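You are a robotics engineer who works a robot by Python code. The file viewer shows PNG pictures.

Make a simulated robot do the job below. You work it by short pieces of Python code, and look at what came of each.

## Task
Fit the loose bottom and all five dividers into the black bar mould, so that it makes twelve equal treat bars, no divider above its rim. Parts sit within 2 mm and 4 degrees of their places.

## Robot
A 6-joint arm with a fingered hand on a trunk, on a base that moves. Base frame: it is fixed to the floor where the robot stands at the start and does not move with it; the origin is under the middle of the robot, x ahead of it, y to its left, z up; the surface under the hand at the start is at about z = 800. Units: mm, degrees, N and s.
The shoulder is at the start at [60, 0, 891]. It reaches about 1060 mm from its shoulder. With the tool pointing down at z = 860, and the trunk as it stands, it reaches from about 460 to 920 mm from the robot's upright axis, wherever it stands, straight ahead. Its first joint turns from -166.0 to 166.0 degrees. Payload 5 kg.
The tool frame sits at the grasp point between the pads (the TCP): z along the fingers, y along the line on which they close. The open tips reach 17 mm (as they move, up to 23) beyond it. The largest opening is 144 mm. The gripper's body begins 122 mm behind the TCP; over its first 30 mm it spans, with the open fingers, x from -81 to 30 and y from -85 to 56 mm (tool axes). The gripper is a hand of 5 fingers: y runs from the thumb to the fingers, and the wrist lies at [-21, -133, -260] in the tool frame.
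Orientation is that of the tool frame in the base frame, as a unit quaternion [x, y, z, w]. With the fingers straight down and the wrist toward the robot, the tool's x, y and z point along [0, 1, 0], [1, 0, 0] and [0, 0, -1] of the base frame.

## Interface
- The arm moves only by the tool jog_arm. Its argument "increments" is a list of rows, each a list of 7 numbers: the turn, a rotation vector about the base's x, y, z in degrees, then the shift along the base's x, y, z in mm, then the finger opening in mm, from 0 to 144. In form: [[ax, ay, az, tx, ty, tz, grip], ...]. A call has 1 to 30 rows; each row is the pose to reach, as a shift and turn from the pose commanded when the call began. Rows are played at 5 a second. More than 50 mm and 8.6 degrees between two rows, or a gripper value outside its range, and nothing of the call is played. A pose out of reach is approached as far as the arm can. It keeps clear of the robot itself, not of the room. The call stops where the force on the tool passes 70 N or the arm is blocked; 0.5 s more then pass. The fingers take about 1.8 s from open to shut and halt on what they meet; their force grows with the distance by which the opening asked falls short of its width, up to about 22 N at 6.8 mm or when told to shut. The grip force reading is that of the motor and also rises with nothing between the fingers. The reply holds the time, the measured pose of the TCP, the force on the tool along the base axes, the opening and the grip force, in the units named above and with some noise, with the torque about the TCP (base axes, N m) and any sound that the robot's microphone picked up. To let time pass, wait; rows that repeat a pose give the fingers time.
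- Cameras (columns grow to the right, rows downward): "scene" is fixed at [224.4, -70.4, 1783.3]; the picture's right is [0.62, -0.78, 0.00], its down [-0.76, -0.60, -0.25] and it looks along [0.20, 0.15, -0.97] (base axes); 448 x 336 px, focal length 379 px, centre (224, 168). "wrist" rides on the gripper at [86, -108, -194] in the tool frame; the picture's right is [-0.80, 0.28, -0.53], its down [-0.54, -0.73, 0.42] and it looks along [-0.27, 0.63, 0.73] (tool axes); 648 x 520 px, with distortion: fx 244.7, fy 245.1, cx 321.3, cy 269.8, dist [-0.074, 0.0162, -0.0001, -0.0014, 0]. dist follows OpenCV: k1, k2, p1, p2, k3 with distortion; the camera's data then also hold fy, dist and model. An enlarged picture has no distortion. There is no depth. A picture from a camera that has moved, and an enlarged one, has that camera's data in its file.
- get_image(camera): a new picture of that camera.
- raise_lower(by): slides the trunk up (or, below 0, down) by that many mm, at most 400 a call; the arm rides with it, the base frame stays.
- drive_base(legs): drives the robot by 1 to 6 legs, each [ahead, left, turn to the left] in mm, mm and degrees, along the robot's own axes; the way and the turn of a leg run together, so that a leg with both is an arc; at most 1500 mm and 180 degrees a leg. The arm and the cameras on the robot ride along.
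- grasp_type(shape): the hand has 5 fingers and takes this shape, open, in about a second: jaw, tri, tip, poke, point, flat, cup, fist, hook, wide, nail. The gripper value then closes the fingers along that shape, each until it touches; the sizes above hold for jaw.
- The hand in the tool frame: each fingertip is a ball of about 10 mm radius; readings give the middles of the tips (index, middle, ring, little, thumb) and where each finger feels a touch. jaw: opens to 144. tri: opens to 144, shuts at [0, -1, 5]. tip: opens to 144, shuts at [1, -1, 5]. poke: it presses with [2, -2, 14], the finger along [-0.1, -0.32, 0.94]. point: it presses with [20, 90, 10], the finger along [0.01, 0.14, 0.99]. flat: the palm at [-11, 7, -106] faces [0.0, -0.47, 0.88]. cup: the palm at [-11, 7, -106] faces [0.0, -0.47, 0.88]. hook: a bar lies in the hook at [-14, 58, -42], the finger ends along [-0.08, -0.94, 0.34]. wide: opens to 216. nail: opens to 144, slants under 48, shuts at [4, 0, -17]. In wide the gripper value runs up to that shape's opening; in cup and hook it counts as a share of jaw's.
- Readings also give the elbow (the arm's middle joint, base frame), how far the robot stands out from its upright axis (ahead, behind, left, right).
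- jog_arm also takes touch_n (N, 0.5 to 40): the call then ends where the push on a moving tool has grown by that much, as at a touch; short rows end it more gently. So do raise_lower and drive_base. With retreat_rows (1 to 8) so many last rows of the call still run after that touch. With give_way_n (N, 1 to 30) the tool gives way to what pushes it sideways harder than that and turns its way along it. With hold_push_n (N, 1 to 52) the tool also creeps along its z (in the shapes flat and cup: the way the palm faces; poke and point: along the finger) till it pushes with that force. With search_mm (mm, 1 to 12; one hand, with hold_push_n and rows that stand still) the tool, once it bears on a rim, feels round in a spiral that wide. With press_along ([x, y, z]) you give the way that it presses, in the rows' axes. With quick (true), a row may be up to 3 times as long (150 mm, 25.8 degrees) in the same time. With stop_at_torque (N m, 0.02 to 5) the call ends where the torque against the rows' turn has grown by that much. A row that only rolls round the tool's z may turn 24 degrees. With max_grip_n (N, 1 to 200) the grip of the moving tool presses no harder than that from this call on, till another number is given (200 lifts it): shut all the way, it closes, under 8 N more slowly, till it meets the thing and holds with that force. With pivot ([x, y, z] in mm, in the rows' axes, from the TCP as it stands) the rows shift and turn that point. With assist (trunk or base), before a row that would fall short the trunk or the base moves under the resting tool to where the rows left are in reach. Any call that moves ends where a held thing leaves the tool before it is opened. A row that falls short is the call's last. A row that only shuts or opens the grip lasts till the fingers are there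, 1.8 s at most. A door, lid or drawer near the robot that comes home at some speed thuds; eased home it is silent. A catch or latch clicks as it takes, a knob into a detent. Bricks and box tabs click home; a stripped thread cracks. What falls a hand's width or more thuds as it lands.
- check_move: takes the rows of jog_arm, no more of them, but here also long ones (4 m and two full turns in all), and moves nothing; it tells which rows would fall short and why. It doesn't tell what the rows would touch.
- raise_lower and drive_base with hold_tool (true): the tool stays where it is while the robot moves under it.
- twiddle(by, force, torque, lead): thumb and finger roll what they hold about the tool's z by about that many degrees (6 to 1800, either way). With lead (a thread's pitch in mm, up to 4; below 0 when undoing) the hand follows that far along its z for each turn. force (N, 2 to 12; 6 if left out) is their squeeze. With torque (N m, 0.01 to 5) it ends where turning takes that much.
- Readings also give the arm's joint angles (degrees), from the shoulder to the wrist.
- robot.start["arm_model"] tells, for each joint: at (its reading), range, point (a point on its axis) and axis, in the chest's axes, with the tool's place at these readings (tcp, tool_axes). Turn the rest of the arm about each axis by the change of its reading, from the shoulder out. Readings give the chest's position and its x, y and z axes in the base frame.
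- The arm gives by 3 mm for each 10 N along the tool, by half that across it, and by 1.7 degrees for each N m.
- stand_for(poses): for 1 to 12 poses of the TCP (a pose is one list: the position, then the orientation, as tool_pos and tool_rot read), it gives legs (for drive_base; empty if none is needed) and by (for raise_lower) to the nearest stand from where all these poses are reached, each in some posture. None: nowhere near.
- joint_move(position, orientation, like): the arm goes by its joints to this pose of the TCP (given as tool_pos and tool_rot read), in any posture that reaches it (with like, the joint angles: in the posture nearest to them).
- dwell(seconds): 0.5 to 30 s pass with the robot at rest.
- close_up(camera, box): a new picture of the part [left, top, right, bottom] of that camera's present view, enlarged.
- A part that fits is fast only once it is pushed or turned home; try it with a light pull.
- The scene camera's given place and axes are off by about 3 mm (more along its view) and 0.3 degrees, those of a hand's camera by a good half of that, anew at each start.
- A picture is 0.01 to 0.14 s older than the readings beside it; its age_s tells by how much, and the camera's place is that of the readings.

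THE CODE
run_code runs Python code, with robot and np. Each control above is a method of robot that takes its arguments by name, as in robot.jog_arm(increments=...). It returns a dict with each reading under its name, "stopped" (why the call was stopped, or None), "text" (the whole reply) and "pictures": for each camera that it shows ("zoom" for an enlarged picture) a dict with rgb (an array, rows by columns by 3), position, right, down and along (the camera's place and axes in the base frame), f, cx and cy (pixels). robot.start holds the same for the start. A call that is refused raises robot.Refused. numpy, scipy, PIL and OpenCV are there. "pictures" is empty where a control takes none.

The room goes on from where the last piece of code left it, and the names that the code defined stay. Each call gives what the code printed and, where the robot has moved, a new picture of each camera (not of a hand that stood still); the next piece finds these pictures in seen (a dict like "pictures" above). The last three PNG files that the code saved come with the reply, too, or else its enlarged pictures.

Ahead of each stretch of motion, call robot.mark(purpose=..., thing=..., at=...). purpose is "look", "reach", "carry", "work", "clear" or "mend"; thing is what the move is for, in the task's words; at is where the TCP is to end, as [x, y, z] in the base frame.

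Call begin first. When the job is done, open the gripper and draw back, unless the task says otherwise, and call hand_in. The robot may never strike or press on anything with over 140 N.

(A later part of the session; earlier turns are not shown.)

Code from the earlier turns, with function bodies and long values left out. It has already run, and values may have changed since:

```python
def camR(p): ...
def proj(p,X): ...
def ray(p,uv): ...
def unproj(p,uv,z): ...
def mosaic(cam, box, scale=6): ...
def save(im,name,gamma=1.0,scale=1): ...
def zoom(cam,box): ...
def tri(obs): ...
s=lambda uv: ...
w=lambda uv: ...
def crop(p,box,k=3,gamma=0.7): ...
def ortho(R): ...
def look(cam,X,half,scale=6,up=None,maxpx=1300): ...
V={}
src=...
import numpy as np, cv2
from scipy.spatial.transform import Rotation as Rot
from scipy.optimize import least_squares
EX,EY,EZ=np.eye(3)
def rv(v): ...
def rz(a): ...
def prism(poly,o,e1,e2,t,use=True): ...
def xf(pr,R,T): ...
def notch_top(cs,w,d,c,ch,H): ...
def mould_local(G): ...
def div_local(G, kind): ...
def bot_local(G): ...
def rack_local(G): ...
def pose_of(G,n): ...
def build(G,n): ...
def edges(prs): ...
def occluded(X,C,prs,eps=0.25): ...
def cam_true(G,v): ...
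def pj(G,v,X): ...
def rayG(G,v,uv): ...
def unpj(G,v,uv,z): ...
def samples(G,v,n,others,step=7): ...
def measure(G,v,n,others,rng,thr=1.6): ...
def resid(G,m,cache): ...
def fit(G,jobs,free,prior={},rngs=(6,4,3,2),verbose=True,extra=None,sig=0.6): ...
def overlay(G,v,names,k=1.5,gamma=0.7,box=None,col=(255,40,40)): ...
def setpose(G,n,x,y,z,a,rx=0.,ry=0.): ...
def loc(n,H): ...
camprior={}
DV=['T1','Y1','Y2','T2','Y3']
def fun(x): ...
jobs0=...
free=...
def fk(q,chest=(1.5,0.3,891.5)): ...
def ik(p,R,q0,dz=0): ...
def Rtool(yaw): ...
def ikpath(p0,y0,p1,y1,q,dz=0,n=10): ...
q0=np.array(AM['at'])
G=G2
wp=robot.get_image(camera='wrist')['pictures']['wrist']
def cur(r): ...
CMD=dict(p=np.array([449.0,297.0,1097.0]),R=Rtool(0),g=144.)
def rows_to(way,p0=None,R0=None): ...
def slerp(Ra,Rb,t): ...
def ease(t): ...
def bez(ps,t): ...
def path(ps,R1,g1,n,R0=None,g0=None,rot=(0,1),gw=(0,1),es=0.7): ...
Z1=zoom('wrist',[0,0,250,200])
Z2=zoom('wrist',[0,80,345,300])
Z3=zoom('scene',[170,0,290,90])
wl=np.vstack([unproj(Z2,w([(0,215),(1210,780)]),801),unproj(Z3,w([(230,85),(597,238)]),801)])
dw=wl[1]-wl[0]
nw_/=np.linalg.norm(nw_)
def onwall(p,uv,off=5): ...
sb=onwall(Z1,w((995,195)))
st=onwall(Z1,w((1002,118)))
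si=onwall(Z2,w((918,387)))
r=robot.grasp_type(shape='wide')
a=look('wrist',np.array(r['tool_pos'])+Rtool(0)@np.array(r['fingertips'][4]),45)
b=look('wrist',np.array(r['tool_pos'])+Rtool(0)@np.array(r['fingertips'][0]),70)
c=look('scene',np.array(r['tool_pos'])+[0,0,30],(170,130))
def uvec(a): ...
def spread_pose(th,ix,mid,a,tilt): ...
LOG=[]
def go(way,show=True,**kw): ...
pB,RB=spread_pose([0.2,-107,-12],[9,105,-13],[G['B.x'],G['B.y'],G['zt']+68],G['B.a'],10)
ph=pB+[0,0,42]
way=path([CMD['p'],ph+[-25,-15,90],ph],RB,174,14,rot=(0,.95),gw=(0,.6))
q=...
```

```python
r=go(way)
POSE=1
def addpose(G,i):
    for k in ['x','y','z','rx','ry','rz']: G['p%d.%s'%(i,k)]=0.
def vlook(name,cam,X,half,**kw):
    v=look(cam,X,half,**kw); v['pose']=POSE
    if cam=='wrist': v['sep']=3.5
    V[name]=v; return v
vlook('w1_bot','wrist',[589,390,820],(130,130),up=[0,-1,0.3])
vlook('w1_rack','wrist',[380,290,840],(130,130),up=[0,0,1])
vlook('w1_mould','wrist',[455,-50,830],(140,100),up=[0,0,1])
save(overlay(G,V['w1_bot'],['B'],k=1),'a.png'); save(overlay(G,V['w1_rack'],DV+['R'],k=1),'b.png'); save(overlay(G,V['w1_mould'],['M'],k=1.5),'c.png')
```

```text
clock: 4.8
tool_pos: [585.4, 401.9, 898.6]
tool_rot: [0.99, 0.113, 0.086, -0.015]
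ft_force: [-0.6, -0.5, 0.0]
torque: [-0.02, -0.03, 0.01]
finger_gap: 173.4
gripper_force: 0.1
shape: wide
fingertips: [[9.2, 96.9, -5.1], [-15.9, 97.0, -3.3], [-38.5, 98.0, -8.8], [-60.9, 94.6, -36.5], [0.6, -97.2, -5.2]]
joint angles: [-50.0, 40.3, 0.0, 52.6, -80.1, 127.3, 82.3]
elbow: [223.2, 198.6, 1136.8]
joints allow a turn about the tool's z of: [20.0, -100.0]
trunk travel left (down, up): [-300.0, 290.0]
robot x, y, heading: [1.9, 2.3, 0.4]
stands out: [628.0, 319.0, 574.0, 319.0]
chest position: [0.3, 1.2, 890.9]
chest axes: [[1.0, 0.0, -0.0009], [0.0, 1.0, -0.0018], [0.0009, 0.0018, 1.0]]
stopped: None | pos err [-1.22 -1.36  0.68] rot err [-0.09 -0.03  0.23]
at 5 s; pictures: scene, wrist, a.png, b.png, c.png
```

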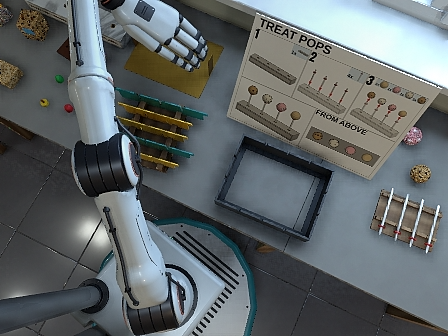

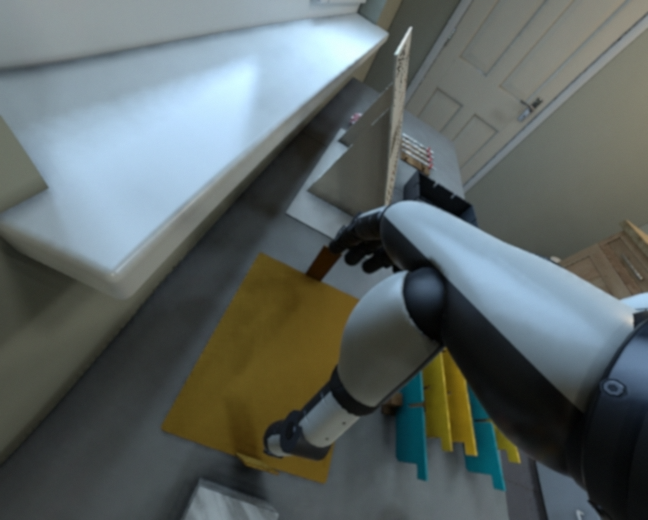

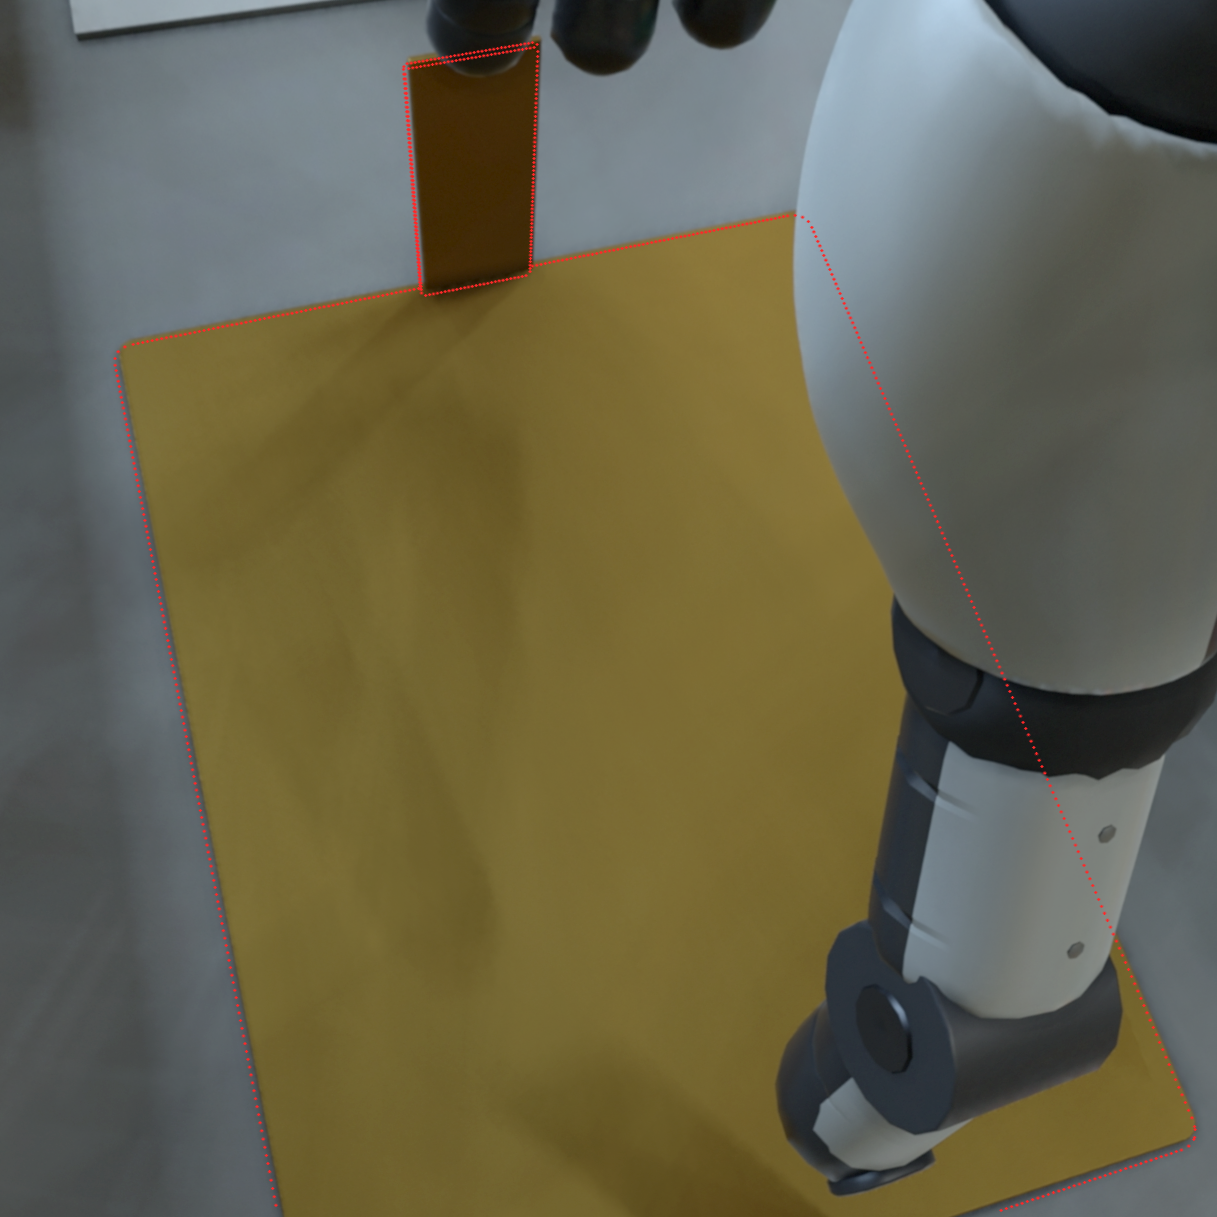

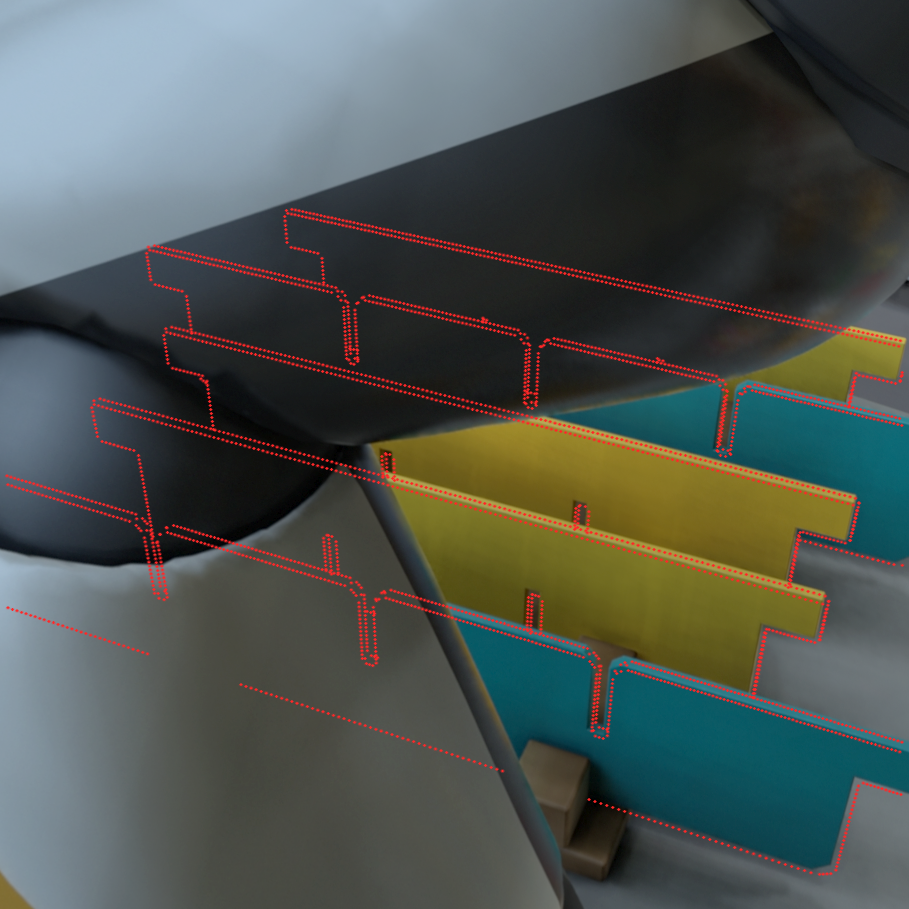

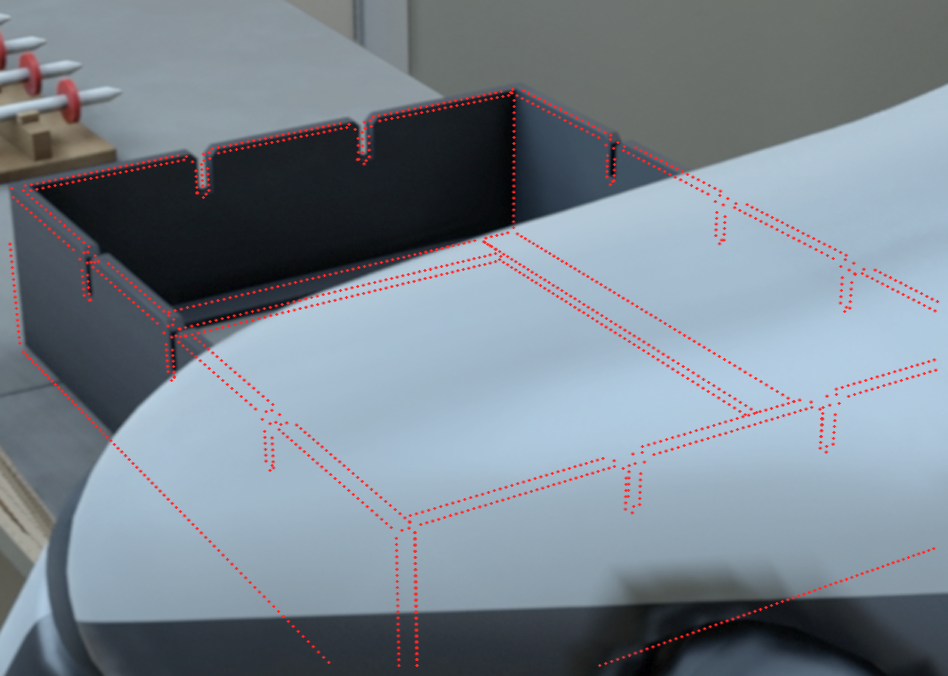

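```python
src=src.replace("""    if '_f' not in v: v['_f']=gaussian_filter(255*(v['rgb']/255.)**0.8,(0.6,0.6,0))
""","""    if '_f' not in v: v['_f']=gaussian_filter(255*(v['rgb']/255.)**0.8,(0.6,0.6,0))
    F=v['_f']
    if n=='B':
        if '_y' not in v:
            y=(F[...,0]+F[...,1])/2-F[...,2]; v['_y']=np.stack([y,0*y,0*y],-1)
        F=v['_y']
""").replace("map_coordinates(v['_f'][...,c]","map_coordinates(F[...,c]")
src=src.replace("U+=[p['use']]*(3*len(P))","U+=([True]*len(P)+[False]*(2*len(P))) if p['use']=='top' else [p['use']]*(3*len(P))")
src=src.replace("pr=[prism(poly,[0,0,t/2],EX,EY,t)]","pr=[prism(poly,[0,0,t/2],EX,EY,t,use='top')]")
exec(src)
def maskfrom(v,poly):
    # polygon given in the plain wrist picture -> this aimed view
    base=dict(position=v['position'],right=v['R0'][0],down=v['R0'][1],along=v['R0'][2],f=244.7,fy=245.1,cx=321.3,cy=269.8,dist=wp['dist'])
    P_=np.array(poly,float); Q=np.roll(P_,-1,0); pts=np.vstack([a+(b-a)*np.linspace(0,1,8,endpoint=False)[:,None] for a,b in zip(P_,Q)])
    d=ray(base,pts); c=d@camR(v).T; c[:,2]=np.maximum(c[:,2],0.05)
    return np.c_[v['f']*c[:,0]/c[:,2]+v['cx'],v['f']*c[:,1]/c[:,2]+v['cy']]
PALM=[(378,207),(400,197),(432,202),(480,226),(560,266),(625,296),(648,290),(648,520),(596,520),(580,485),(520,455),(478,408),(445,353),(420,374),(380,410),(360,420),(330,385),(338,340),(355,302),(398,268),(378,240)]
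hand1=[PALM,[(325,245),(355,212),(385,203),(400,270),(365,277),(340,266)],[(332,375),(362,418),(330,460),(268,464),(260,440),(268,420),(298,408)]]
vlook('w1_bot2','wrist',[560,505,830],(115,60),up=[0,-1,0.3])
for k in ['w1_bot','w1_bot2','w1_rack','w1_mould']: V[k]['mask']=[maskfrom(V[k],pl) for pl in hand1]
addpose(G,0); addpose(G,1)
def poseprior(ids): return {'p%d.%s'%(i,k):(0,0.3 if len(k)==1 else 0.06) for i in ids for k in ['x','y','z','rx','ry','rz']}
jobs1=jobs0+[(V['w1_bot'],['B'],[]),(V['w1_bot2'],['B'],[]),(V['w1_rack'],DV,['R']),(V['w1_mould'],['M'],[])]
pr=dict(camprior); pr.update({n+'.rx':(0,1.) for n in DV}); pr.update(poseprior([0,1]))
free1=free+list(poseprior([0,1]))+['bt']; pr['bt']=(1.5,.3)
G3=fit(G,jobs1,free1,pr,rngs=(8,6,4,3,2.5),sig=3)
save(overlay(G3,V['w1_bot'],['B'],k=1),'a.png'); save(overlay(G3,V['w1_rack'],DV+['R'],k=2,box=(400,300,909,909)),'b.png'); save(overlay(G3,V['w1_bot2'],['B'],k=1),'c.png')
```

```text
s/M 1153/1411 med 0.28 | w/M 729/927 med 0.32 | s/T1 236/254 med 0.19 | s/Y1 193/203 med 0.12 | s/Y2 194/199 med 0.10 | s/T2 266/274 med 0.13 | s/Y3 199/202 med 0.15 | w/T1 367/377 med 0.22 | w/Y1 269/291 med 0.20 | w/Y2 176/176 med 0.35 | w/T2 311/324 med 0.25 | w/Y3 278/286 med 0.15 | s/B 153/172 med 0.16 | w/B 394/437 med 0.27 | w/B 358/368 med 0.13 | w/B 236/281 med 0.23 | w/T1 190/216 med 0.32 | w/Y1 154/174 med 0.30 | w/Y2 99/121 med 0.39 | w/T2 71/93 med 0.50 | w/Y3 35/35 med 0.32 | w/M 234/273 med 0.48
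sc.x=-2.25(1.69), wc.x=0.49(1.08), sc.y=3.35(1.55), wc.y=0.07(0.93), sc.z=-0.73(2.56), wc.z=0.56(1.69), sc.rx=0.01(0.08), wc.rx=0.04(0.07), sc.ry=0.01(0.09), wc.ry=0.03(0.08), sc.rz=-0.26(0.13), wc.rz=0.20(0.11), zt=800.49(2.28), mL=250.31(0.73), mW=190.22(0.55), mt=4.84(0.13), mH=55.57(0.45), pu=60.12(0.21), pv=60.01(0.35), nw=4.00(0.33), nd=14.43(0.81), lw=14.09(0.25), lt=3.42(0.58), TL=264.96(1.00), TB=238.88(0.78), YL=205.15(0.67), YB=178.94(0.70), dH=49.49(0.38), de=13.03(0.26), dc=3.67(2.89), dch=3.36(3.36), sw=3.80(0.23), Yd=25.37(0.69), Td=25.47(0.58), dt=2.94(0.10), bL=238.27(0.76), bW=178.23(0.64), tw=27.48(0.31), tH=77.60(0.79), tu=117.97(0.34), tt=0.08(0.19), M.x=453.92(0.91), M.y=-50.28(1.09), M.a=-74.52(0.13), B.x=587.40(0.64), B.y=404.44(0.69), B.a=-75.01(0.14), T1.x=445.93(0.62), T1.y=324.74(0.66), T1.z=57.68(0.52), T1.a=-68.62(0.14), T1.rx=0.03(0.27), Y1.x=410.51(0.67), Y1.y=310.84(0.70), Y1.z=57.69(0.55), Y1.a=-68.59(0.16), Y1.rx=0.06(0.30), Y2.x=374.97(0.72), Y2.y=297.00(0.76), Y2.z=57.64(0.59), Y2.a=-68.60(0.19), Y2.rx=0.11(0.40), T2.x=339.50(0.75), T2.y=283.04(0.79), T2.z=57.70(0.58), T2.a=-68.59(0.14), T2.rx=0.06(0.31), Y3.x=304.05(0.82), Y3.y=269.12(0.86), Y3.z=57.78(0.61), Y3.a=-68.62(0.15), Y3.rx=0.04(0.27), p0.x=0.05(0.30), p0.y=-0.03(0.30), p0.z=-0.05(0.29), p0.rx=0.02(0.05), p0.ry=0.00(0.05), p0.rz=-0.02(0.05), p1.x=0.01(0.30), p1.y=0.04(0.30), p1.z=0.06(0.29), p1.rx=0.04(0.05), p1.ry=0.00(0.05), p1.rz=0.02(0.05), bt=1.35(0.28)
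at 5 s; pictures: a.png, b.png, c.png
```

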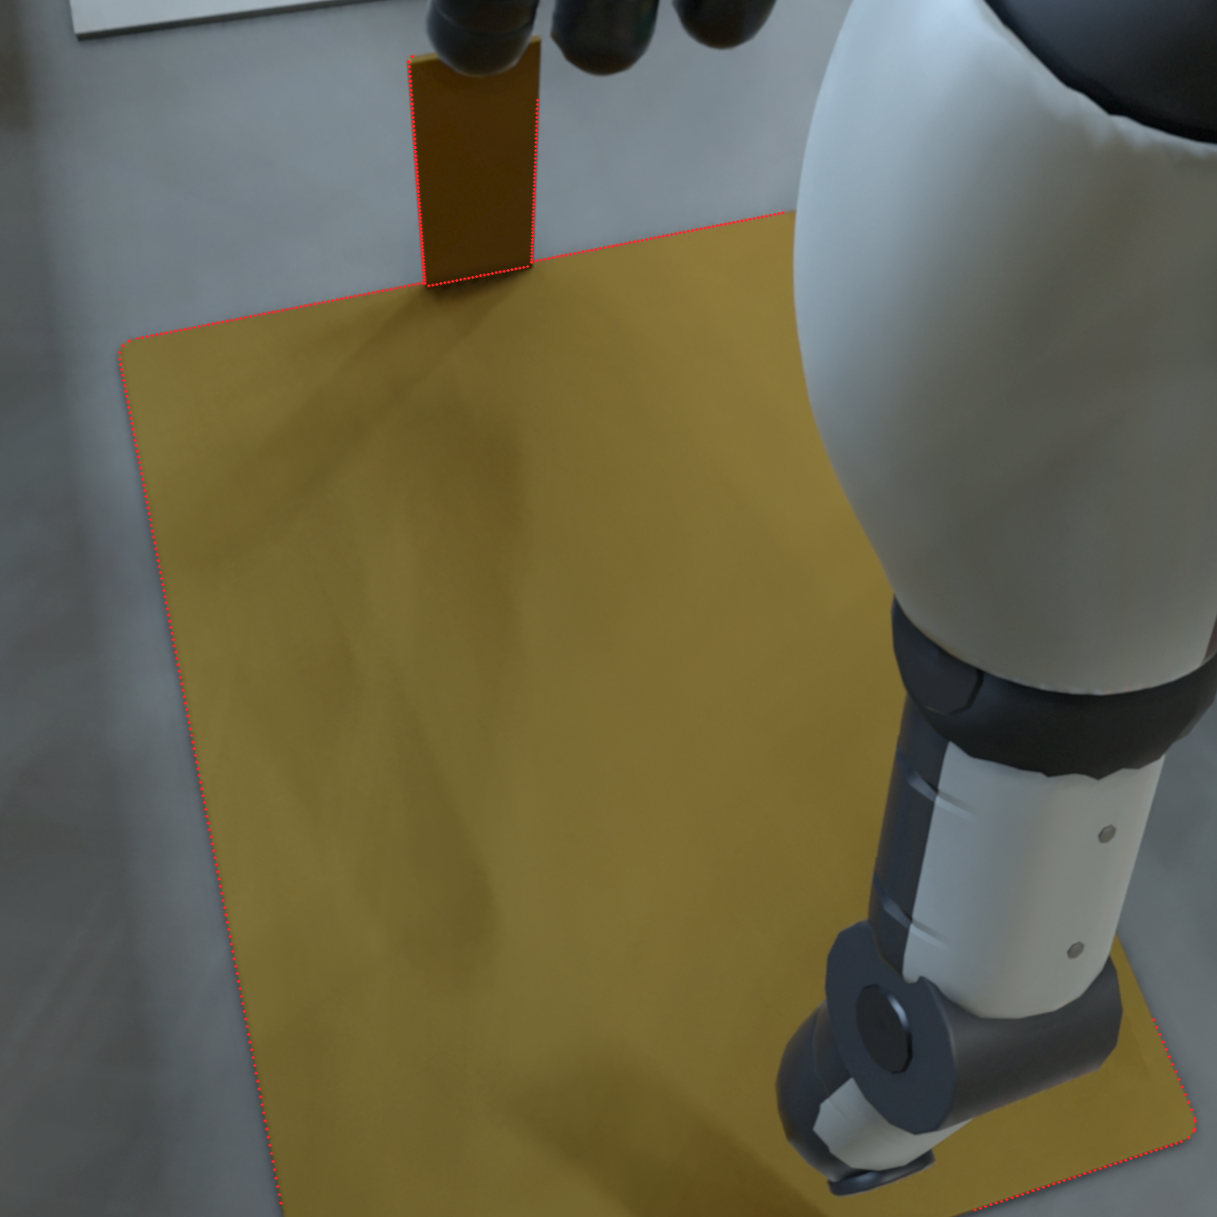

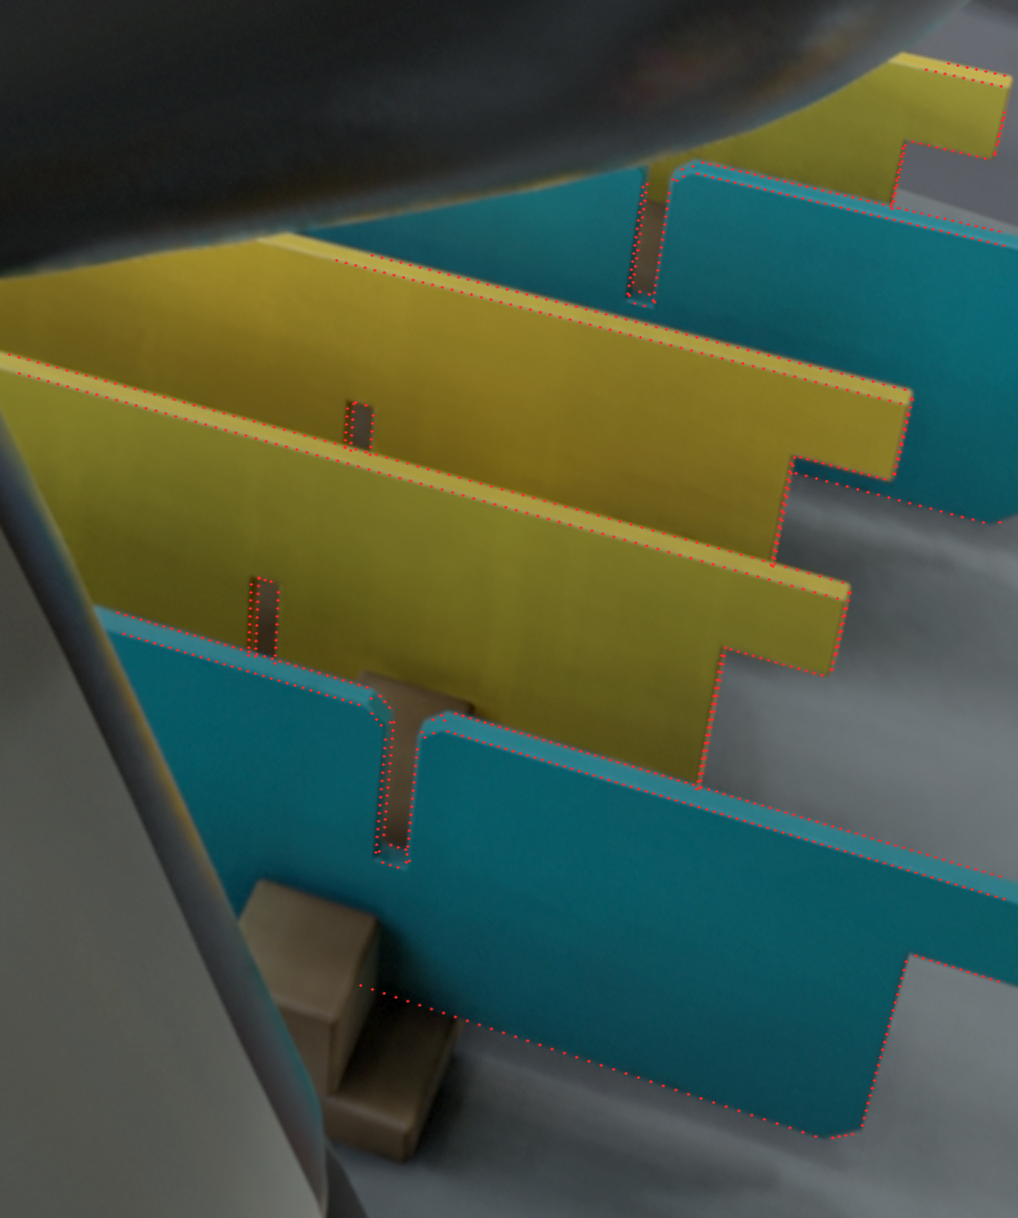

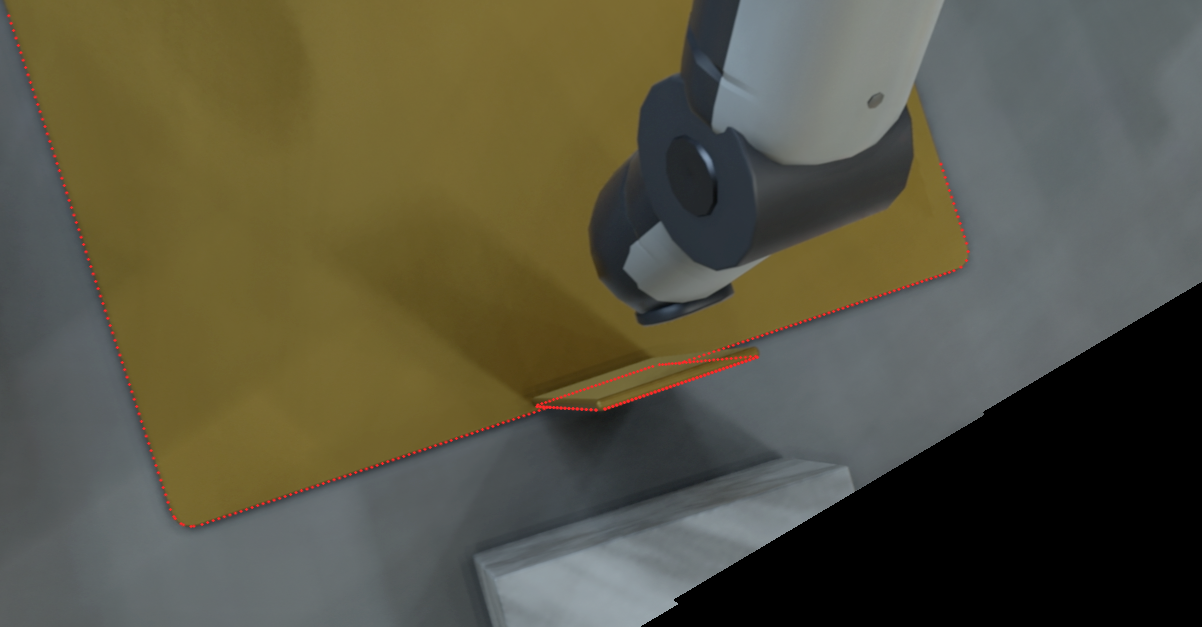

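```python
G=G3; G['tt']=1.6; G['tu']=117.2
p,R=cur(r)
a=look('wrist',p+R@[9,97,-30],60,up=[0,0,1]); b=look('scene',p+R@[-15,90,-30],80)
save(a,'a.png',.45,1.8); save(b,'b.png',.7,3)
FA=a;FB=b
for v in (a,b):
    v['pose']=1
    print(pj(G,v,p+np.array(r['fingertips'])@R.T))
```

```text
[[ 296.2   421.51]
 [ 414.26  423.17]
 [ 521.98  395.75]
 [ 667.45  296.8 ]
 [ 818.75 1731.63]]
[[ 231.4   153.03]
 [ 208.67  202.04]
 [ 187.64  241.91]
 [ 149.85  261.82]
 [-141.29   25.66]]
at 5 s; pictures: a.png, b.png
```

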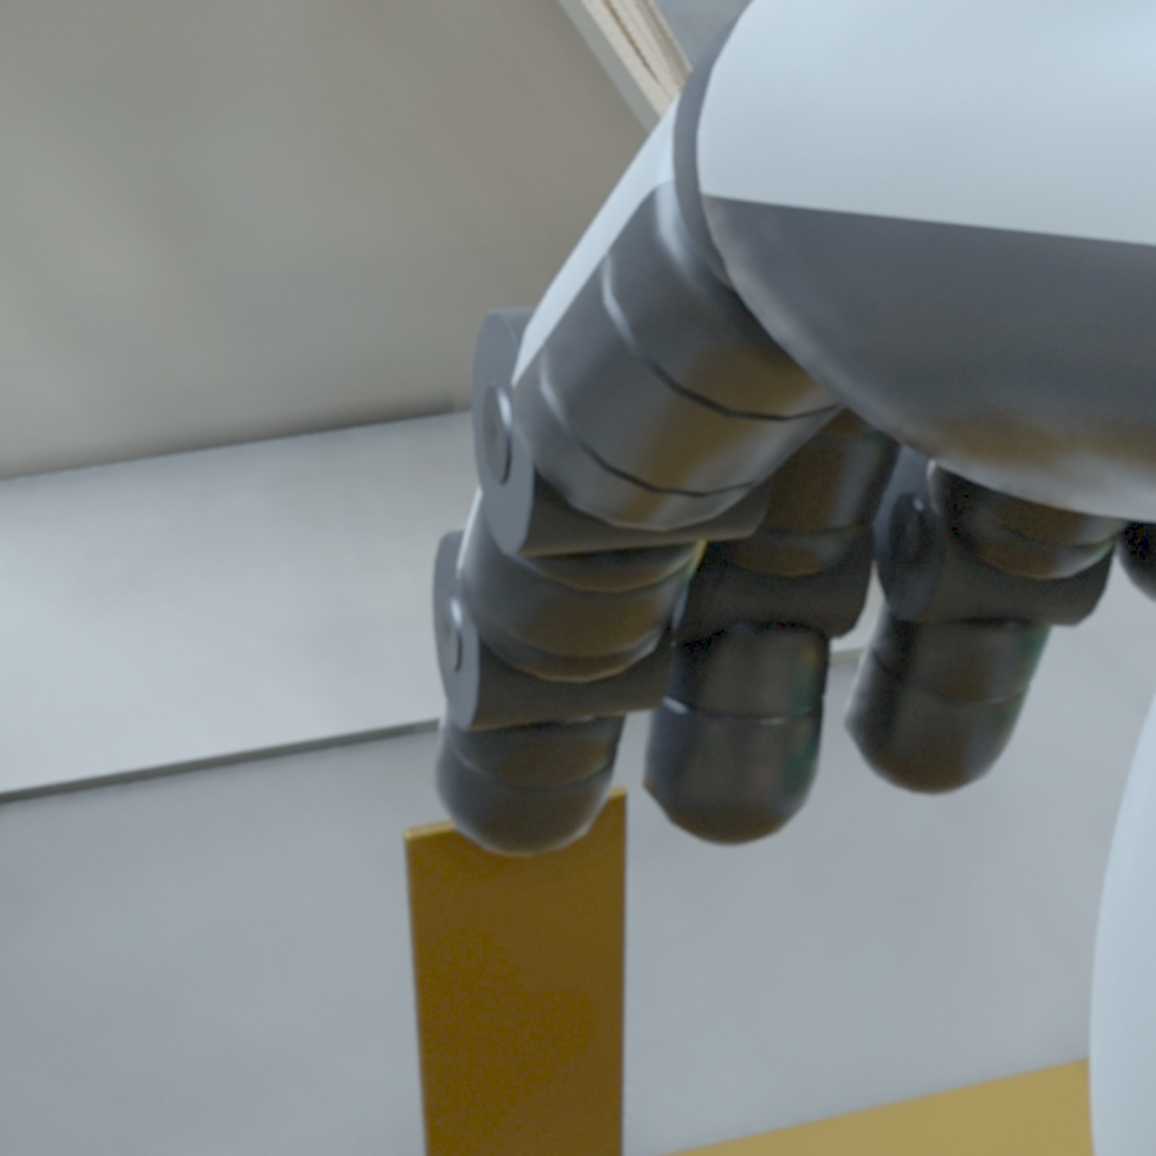

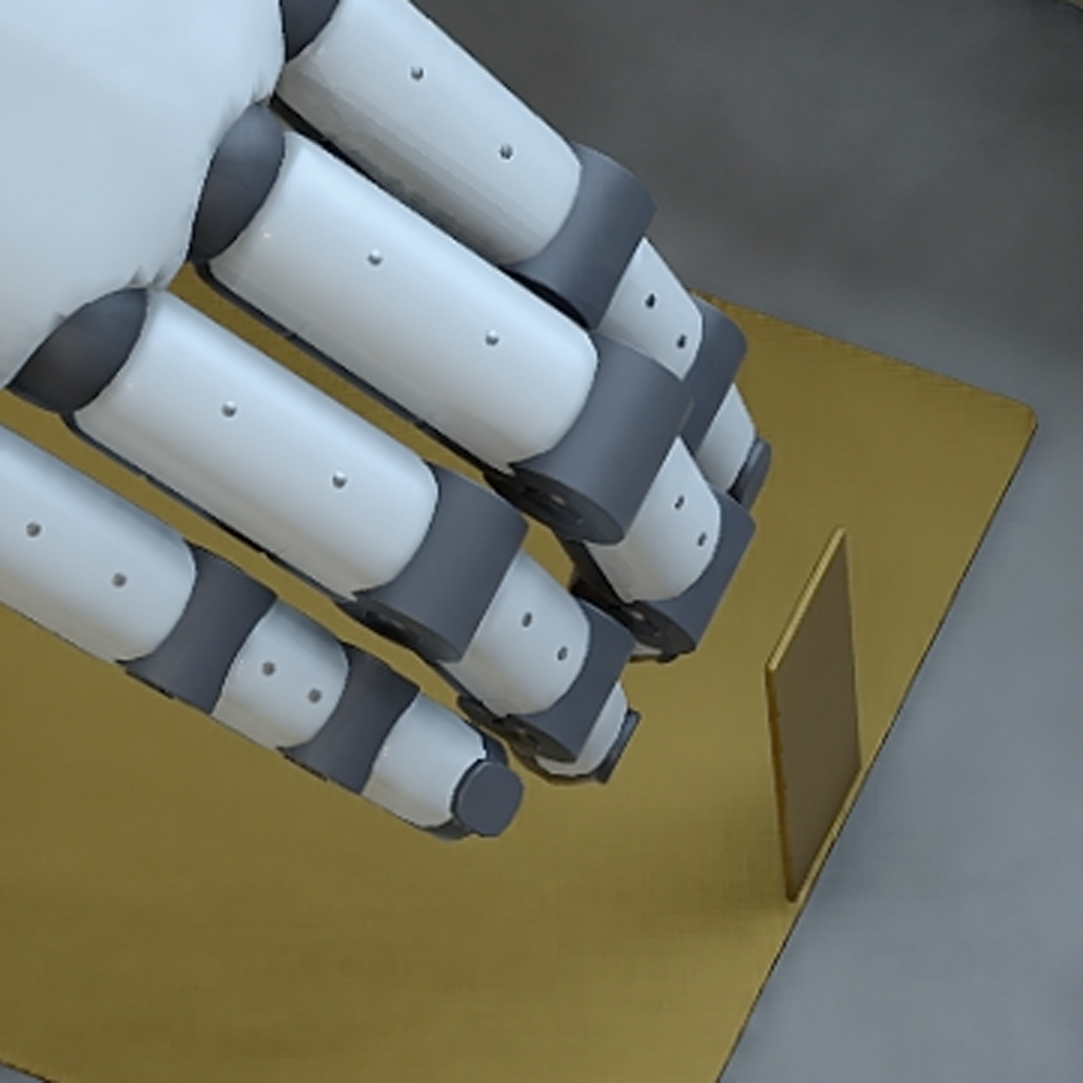

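```python
err=cur(r)[0]-CMD['p']; print(err)
pB,RB=spread_pose([0.4,-106.5,-11.8],[9.1,106,-12],[G['B.x'],G['B.y'],G['zt']+67],G['B.a'],10)
tgt=pB-0.8*err*[1,1,0.5]; print(pB,tgt)
way=path([CMD['p'],tgt+[0,0,20],tgt],RB,180,6,gw=(.6,1))
way+=[(tgt,RB,186),(tgt,RB,191),(tgt,RB,196),(tgt,RB,199)]
r=go(way)
```

```text
[-1.22 -1.36  0.68]
[584.89 403.72 854.94] [585.87 404.82 854.67]
clock: 7.7
tool_pos: [586.9, 405.0, 855.1]
tool_rot: [0.99, 0.109, 0.085, -0.012]
ft_force: [-0.3, 1.0, -2.7]
mean force: [-0.18, -0.33, -1.3]
torque: [-0.05, -0.03, -0.01]
finger_gap: 198.7
gripper_force: 0.1
shape: wide
fingertips: [[8.5, 105.2, -14.5], [-15.8, 109.8, -14.6], [-39.1, 109.6, -19.4], [-63.7, 105.5, -47.1], [-2.0, -104.1, -12.8]]
touch: [[14.0, 113.6, -17.1], -, -, -, [2.9, -116.5, -14.5]]
joint angles: [-50.2, 41.2, 0.0, 57.3, -75.6, 121.0, 89.7]
elbow: [228.7, 200.6, 1130.5]
joints allow a turn about the tool's z of: [30.0, -100.0]
trunk travel left (down, up): [-300.0, 290.0]
robot x, y, heading: [1.9, 2.3, 0.4]
stands out: [627.0, 319.0, 581.0, 319.0]
chest position: [0.5, 1.3, 890.8]
chest axes: [[1.0, 0.0, -0.0011], [0.0, 1.0, -0.0019], [0.0011, 0.0019, 1.0]]
stopped: None | pos err [1.03 0.18 0.43] rot err [-0.19  0.1  -0.1 ]
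at 8 s; pictures: scene, wrist
```

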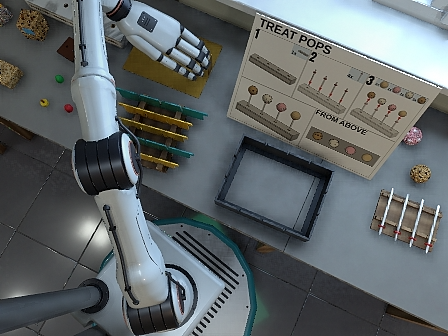

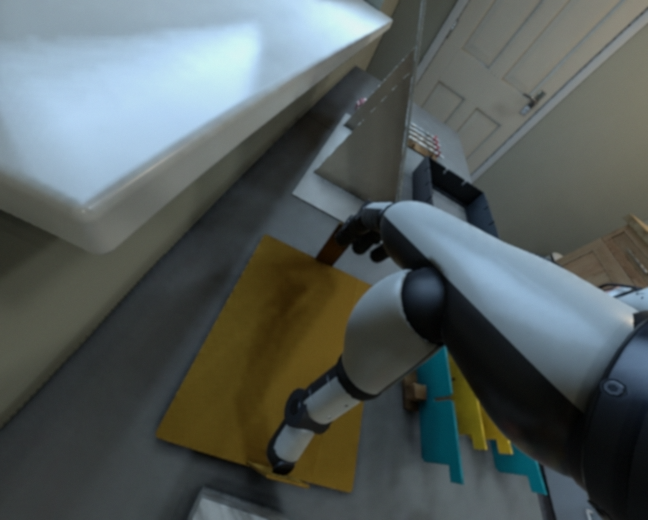

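```python
POSE=2
p,R=cur(r); print(r['touch'])
RBo,TBo=pose_of(G,'B')
for t in r['touch']:
    if isinstance(t,(list,np.ndarray)): print('contact in bottom frame',RBo.T@(p+R@np.array(t)-TBo))
def handmask(v,r,extra=14):
    # palm polygon plus capsules round the digits
    p,R=cur(r); ft=np.array(r['fingertips']); out=[maskfrom(v,PALM)] if v['cam']=='wrist' else []
    G0=dict(G); 
    def caps(a,b,rad):
        pts=[]
        for c in (a,b):
            for d in np.vstack([np.eye(3),-np.eye(3),np.array([[i,j,k] for i in(-1,1) for j in(-1,1) for k in(-1,1)])/3**.5]): pts.append(p+R@(np.array(c,float)+d*rad))
        uv=np.clip(pj(G0,v,np.array(pts)),-1e4,1e4); return cv2.convexHull(uv.astype(np.float32))[:,0]
    for i,f in enumerate(ft[:4]):
        kn=np.array([f[0]*1.1+5,f[1]*0.7+32,-50+0.5*min(f[2],0)]); out.append(caps(f,kn,extra)); out.append(caps(kn,[f[0]+5,40,-100],extra+3))
    f=ft[4]; kn=np.array([f[0]+2,f[1]*0.7-25,-35+f[2]*0.8]); out.append(caps(f,kn,extra+2)); out.append(caps(kn,[5,-55,-90],extra+5))
    if v['cam']=='scene': out.append(caps([-25,20,-110],[-25,-70,-190],62))
    return out
vlook('w2_a','wrist',[595,375,820],(125,125),up=[0,-1,0.3]); vlook('w2_b','wrist',[560,505,830],(115,60),up=[0,-1,0.3]); vlook('s2','scene',[589,400,820],(160,135))
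for k in ['w2_a','w2_b','s2']: V[k]['mask']=handmask(V[k],r)
Bf=['B.x','B.y','B.z','B.a','B.rx','B.ry']
Gb=fit(G,[(V[k],['B'],[]) for k in ['w2_a','w2_b','s2']],Bf,{},rngs=(25,15,8,4,2.5),sig=2)
save(overlay(Gb,V['w2_a'],['B'],k=1),'a.png'); save(overlay(Gb,V['w2_b'],['B'],k=1),'b.png'); save(overlay(Gb,V['s2'],['B'],k=2),'c.png')
```

```text
[[14.0, 113.6, -17.1], None, None, None, [2.9, -116.5, -14.5]]
contact in bottom frame [113.39   5.76  73.26]
contact in bottom frame [-116.97    4.91   70.  ]
w/B 241/310 med 0.40 | w/B 268/289 med 0.31 | s/B 158/177 med 0.89
B.x=584.22(0.08), B.y=406.50(0.08), B.z=4.04(0.18), B.a=-73.99(0.06), B.rx=0.80(0.12), B.ry=0.87(0.07)
at 8 s; pictures: a.png, b.png, c.png
```

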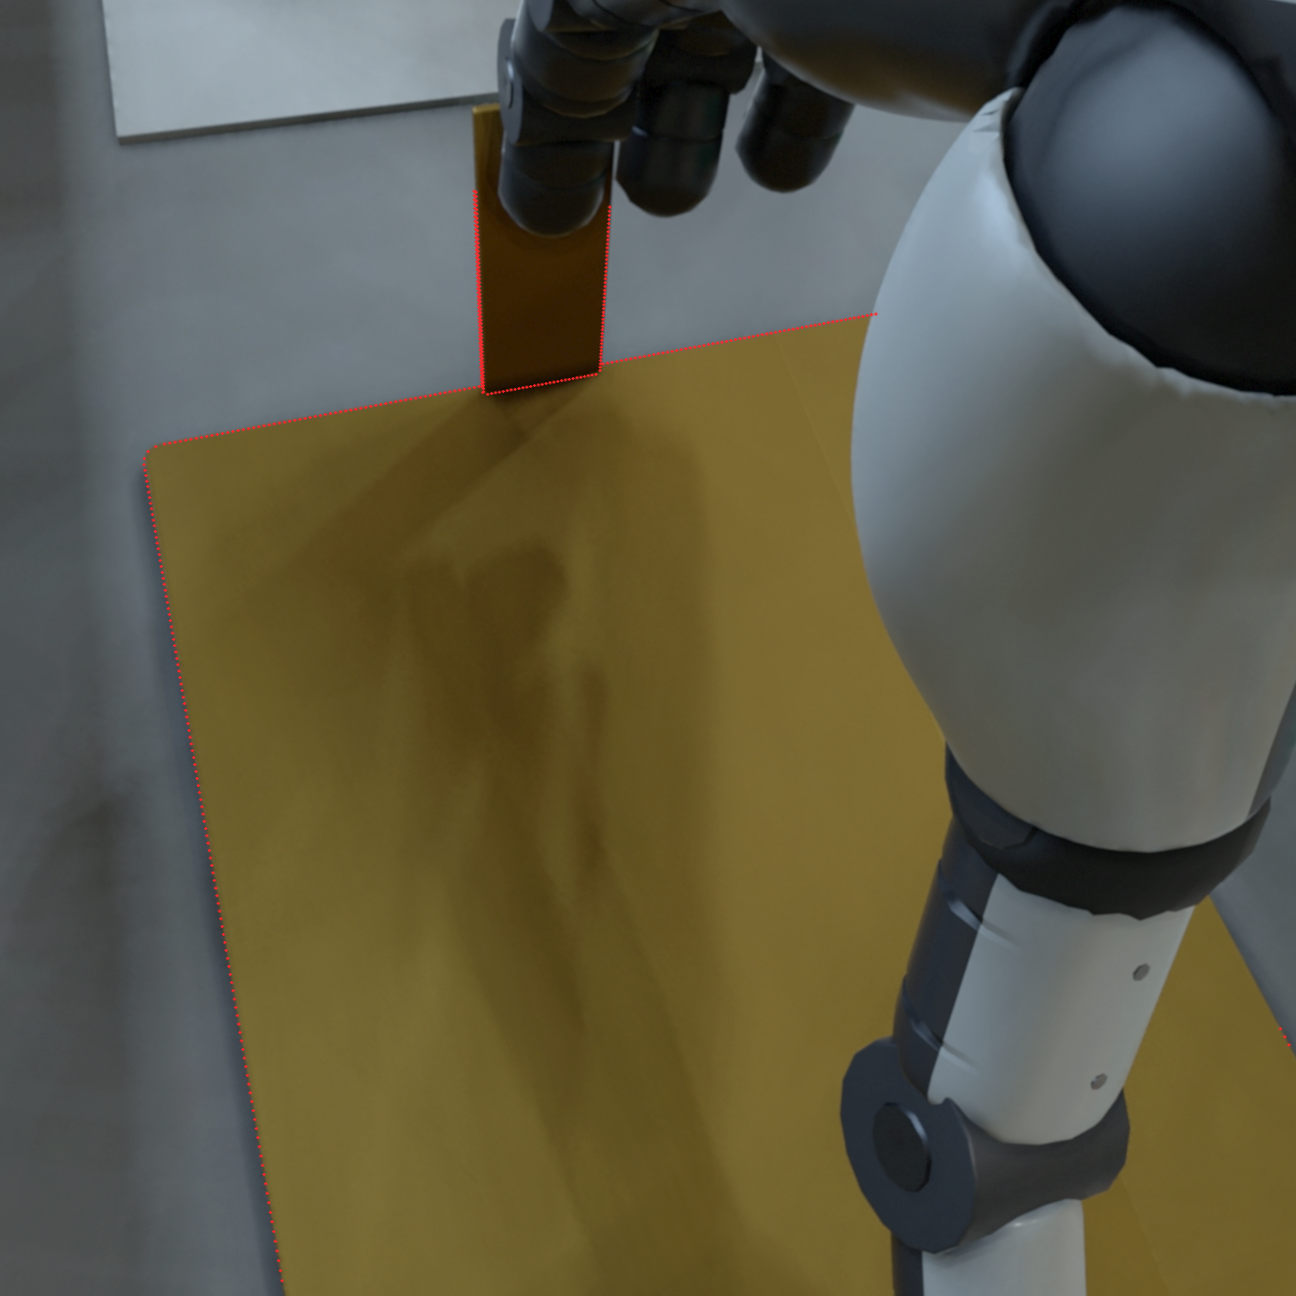

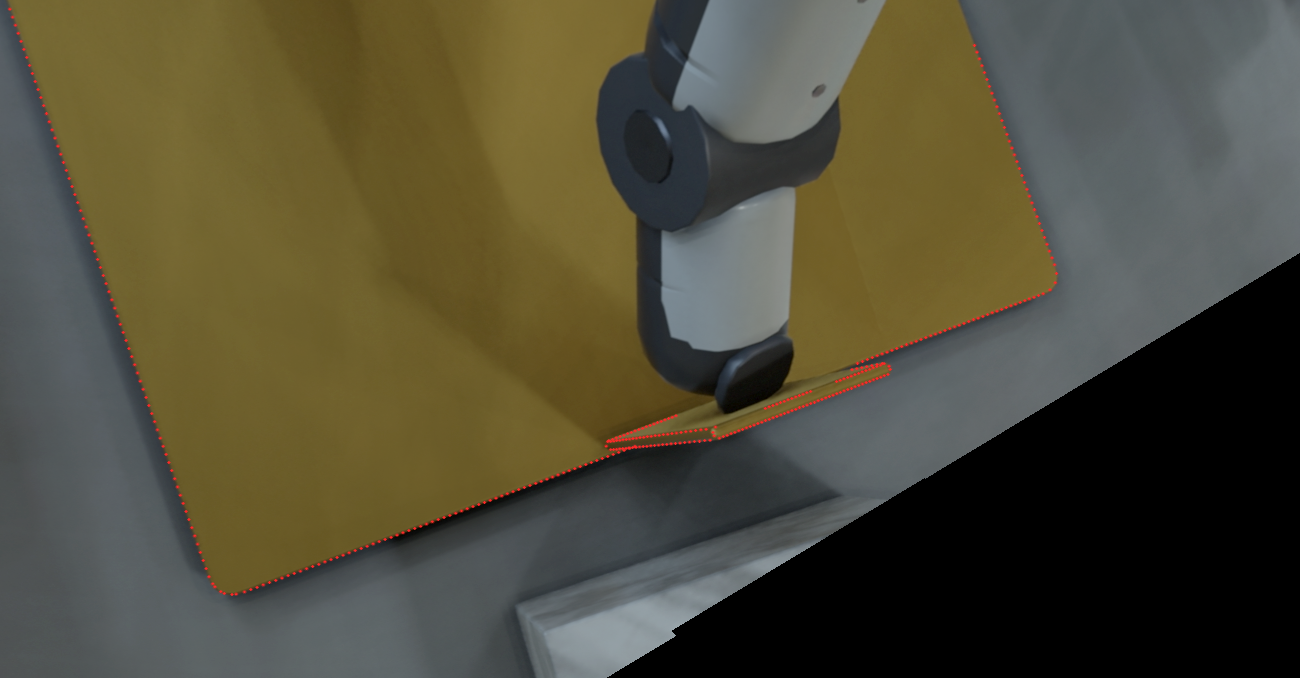

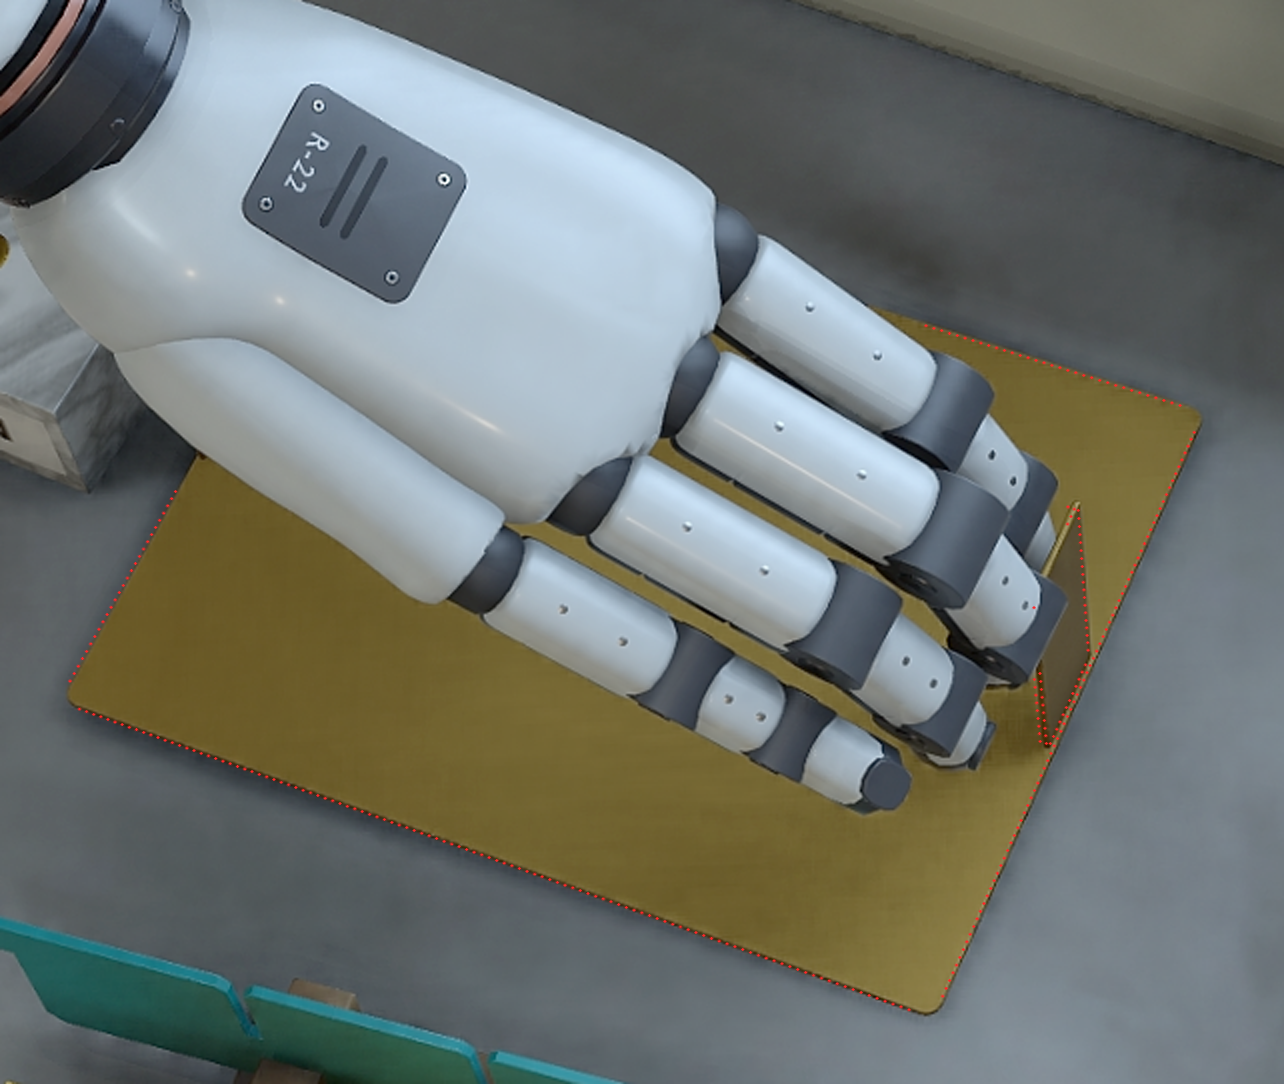

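```python
robot.mark(purpose='carry',thing='loose bottom',at=[455,-50,856])
pa=CMD['p'].copy()
way=path([pa,pa+[0,0,45],pa+[-22,-5,88]],RB,203,9,g0=203,es=.85)
r=go(way)
POSE=3
def carry_guess(Gprev,n,rprev,rnow):
    p0_,R0_=np.array(rprev['tool_pos']),Rot.from_quat(rprev['tool_rot']).as_matrix(); p1,R1=cur(rnow)
    Ro,To=pose_of(Gprev,n); Rn=R1@R0_.T@Ro; Tn=p1+R1@R0_.T@(To-p0_)
    H=dict(Gprev); put(H,n,Rn,Tn); return H
def put(H,n,Rn,Tn):
    def f(x): return Rot.from_matrix((rz(x[0])@rv([x[1],x[2],0]))@Rn.T).as_rotvec()
    x=least_squares(f,[np.degrees(np.arctan2(Rn[1,0],Rn[0,0])),0,0],gtol=1e-14).x
    setpose(H,n,Tn[0],Tn[1],Tn[2]-H['zt'],x[0],x[1],x[2])
Gg=carry_guess(Gb,'B',LOG[-2],r); c=pose_of(Gg,'B')[1]
vlook('w3_a','wrist',c+[10,-30,15],(125,125),up=[0,-1,0.3]); vlook('w3_b','wrist',c+[-25,100,25],(115,60),up=[0,-1,0.3]); vlook('s3','scene',c+[0,0,15],(160,135))
ks=['w3_a','w3_b','s3']
for k in ks: V[k]['mask']=handmask(V[k],r)
Gb3=fit(Gg,[(V[k],['B'],[]) for k in ks],Bf,{},rngs=(40,25,15,8,4,2.5),sig=2)
for k,n in zip(ks,'abc'): save(overlay(Gb3,V[k],['B'],k=1 if k[0]=='w' else 1.5),n+'.png')
```

```text
clock: 10.0
tool_pos: [562.3, 400.2, 942.1]
tool_rot: [0.99, 0.109, 0.086, -0.013]
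ft_force: [-0.3, 0.5, -2.8]
torque: [-0.02, 0.01, -0.03]
finger_gap: 198.9
gripper_force: 0.1
shape: wide
fingertips: [[7.0, 102.5, -13.2], [-16.2, 112.2, -17.0], [-39.0, 111.8, -22.3], [-63.1, 103.5, -46.5], [-0.3, -104.7, -13.0]]
touch: [[14.1, 112.6, -16.1], [-7.1, 114.7, -16.4], -, -, [4.9, -118.7, -13.7]]
joint angles: [-51.3, 37.5, 0.0, 51.0, -85.9, 135.6, 75.6]
elbow: [215.2, 194.0, 1148.3]
joints allow a turn about the tool's z of: [10.0, -110.0]
trunk travel left (down, up): [-300.0, 290.0]
robot x, y, heading: [1.9, 2.3, 0.4]
stands out: [604.0, 319.0, 568.0, 319.0]
chest position: [0.4, 1.3, 890.8]
chest axes: [[1.0, 0.0, -0.001], [0.0, 1.0, -0.0019], [0.001, 0.0019, 1.0]]
stopped: None | pos err [-1.57  0.38 -0.57] rot err [-0.06  0.   -0.09]
w/B 243/334 med 0.22 | w/B 226/251 med 0.20 | s/B 177/202 med 0.55
B.x=566.60(0.08), B.y=403.78(0.07), B.z=91.85(0.14), B.a=-74.37(0.05), B.rx=3.96(0.11), B.ry=1.12(0.06)
at 10 s; pictures: scene, wrist, a.png, b.png, c.png
```

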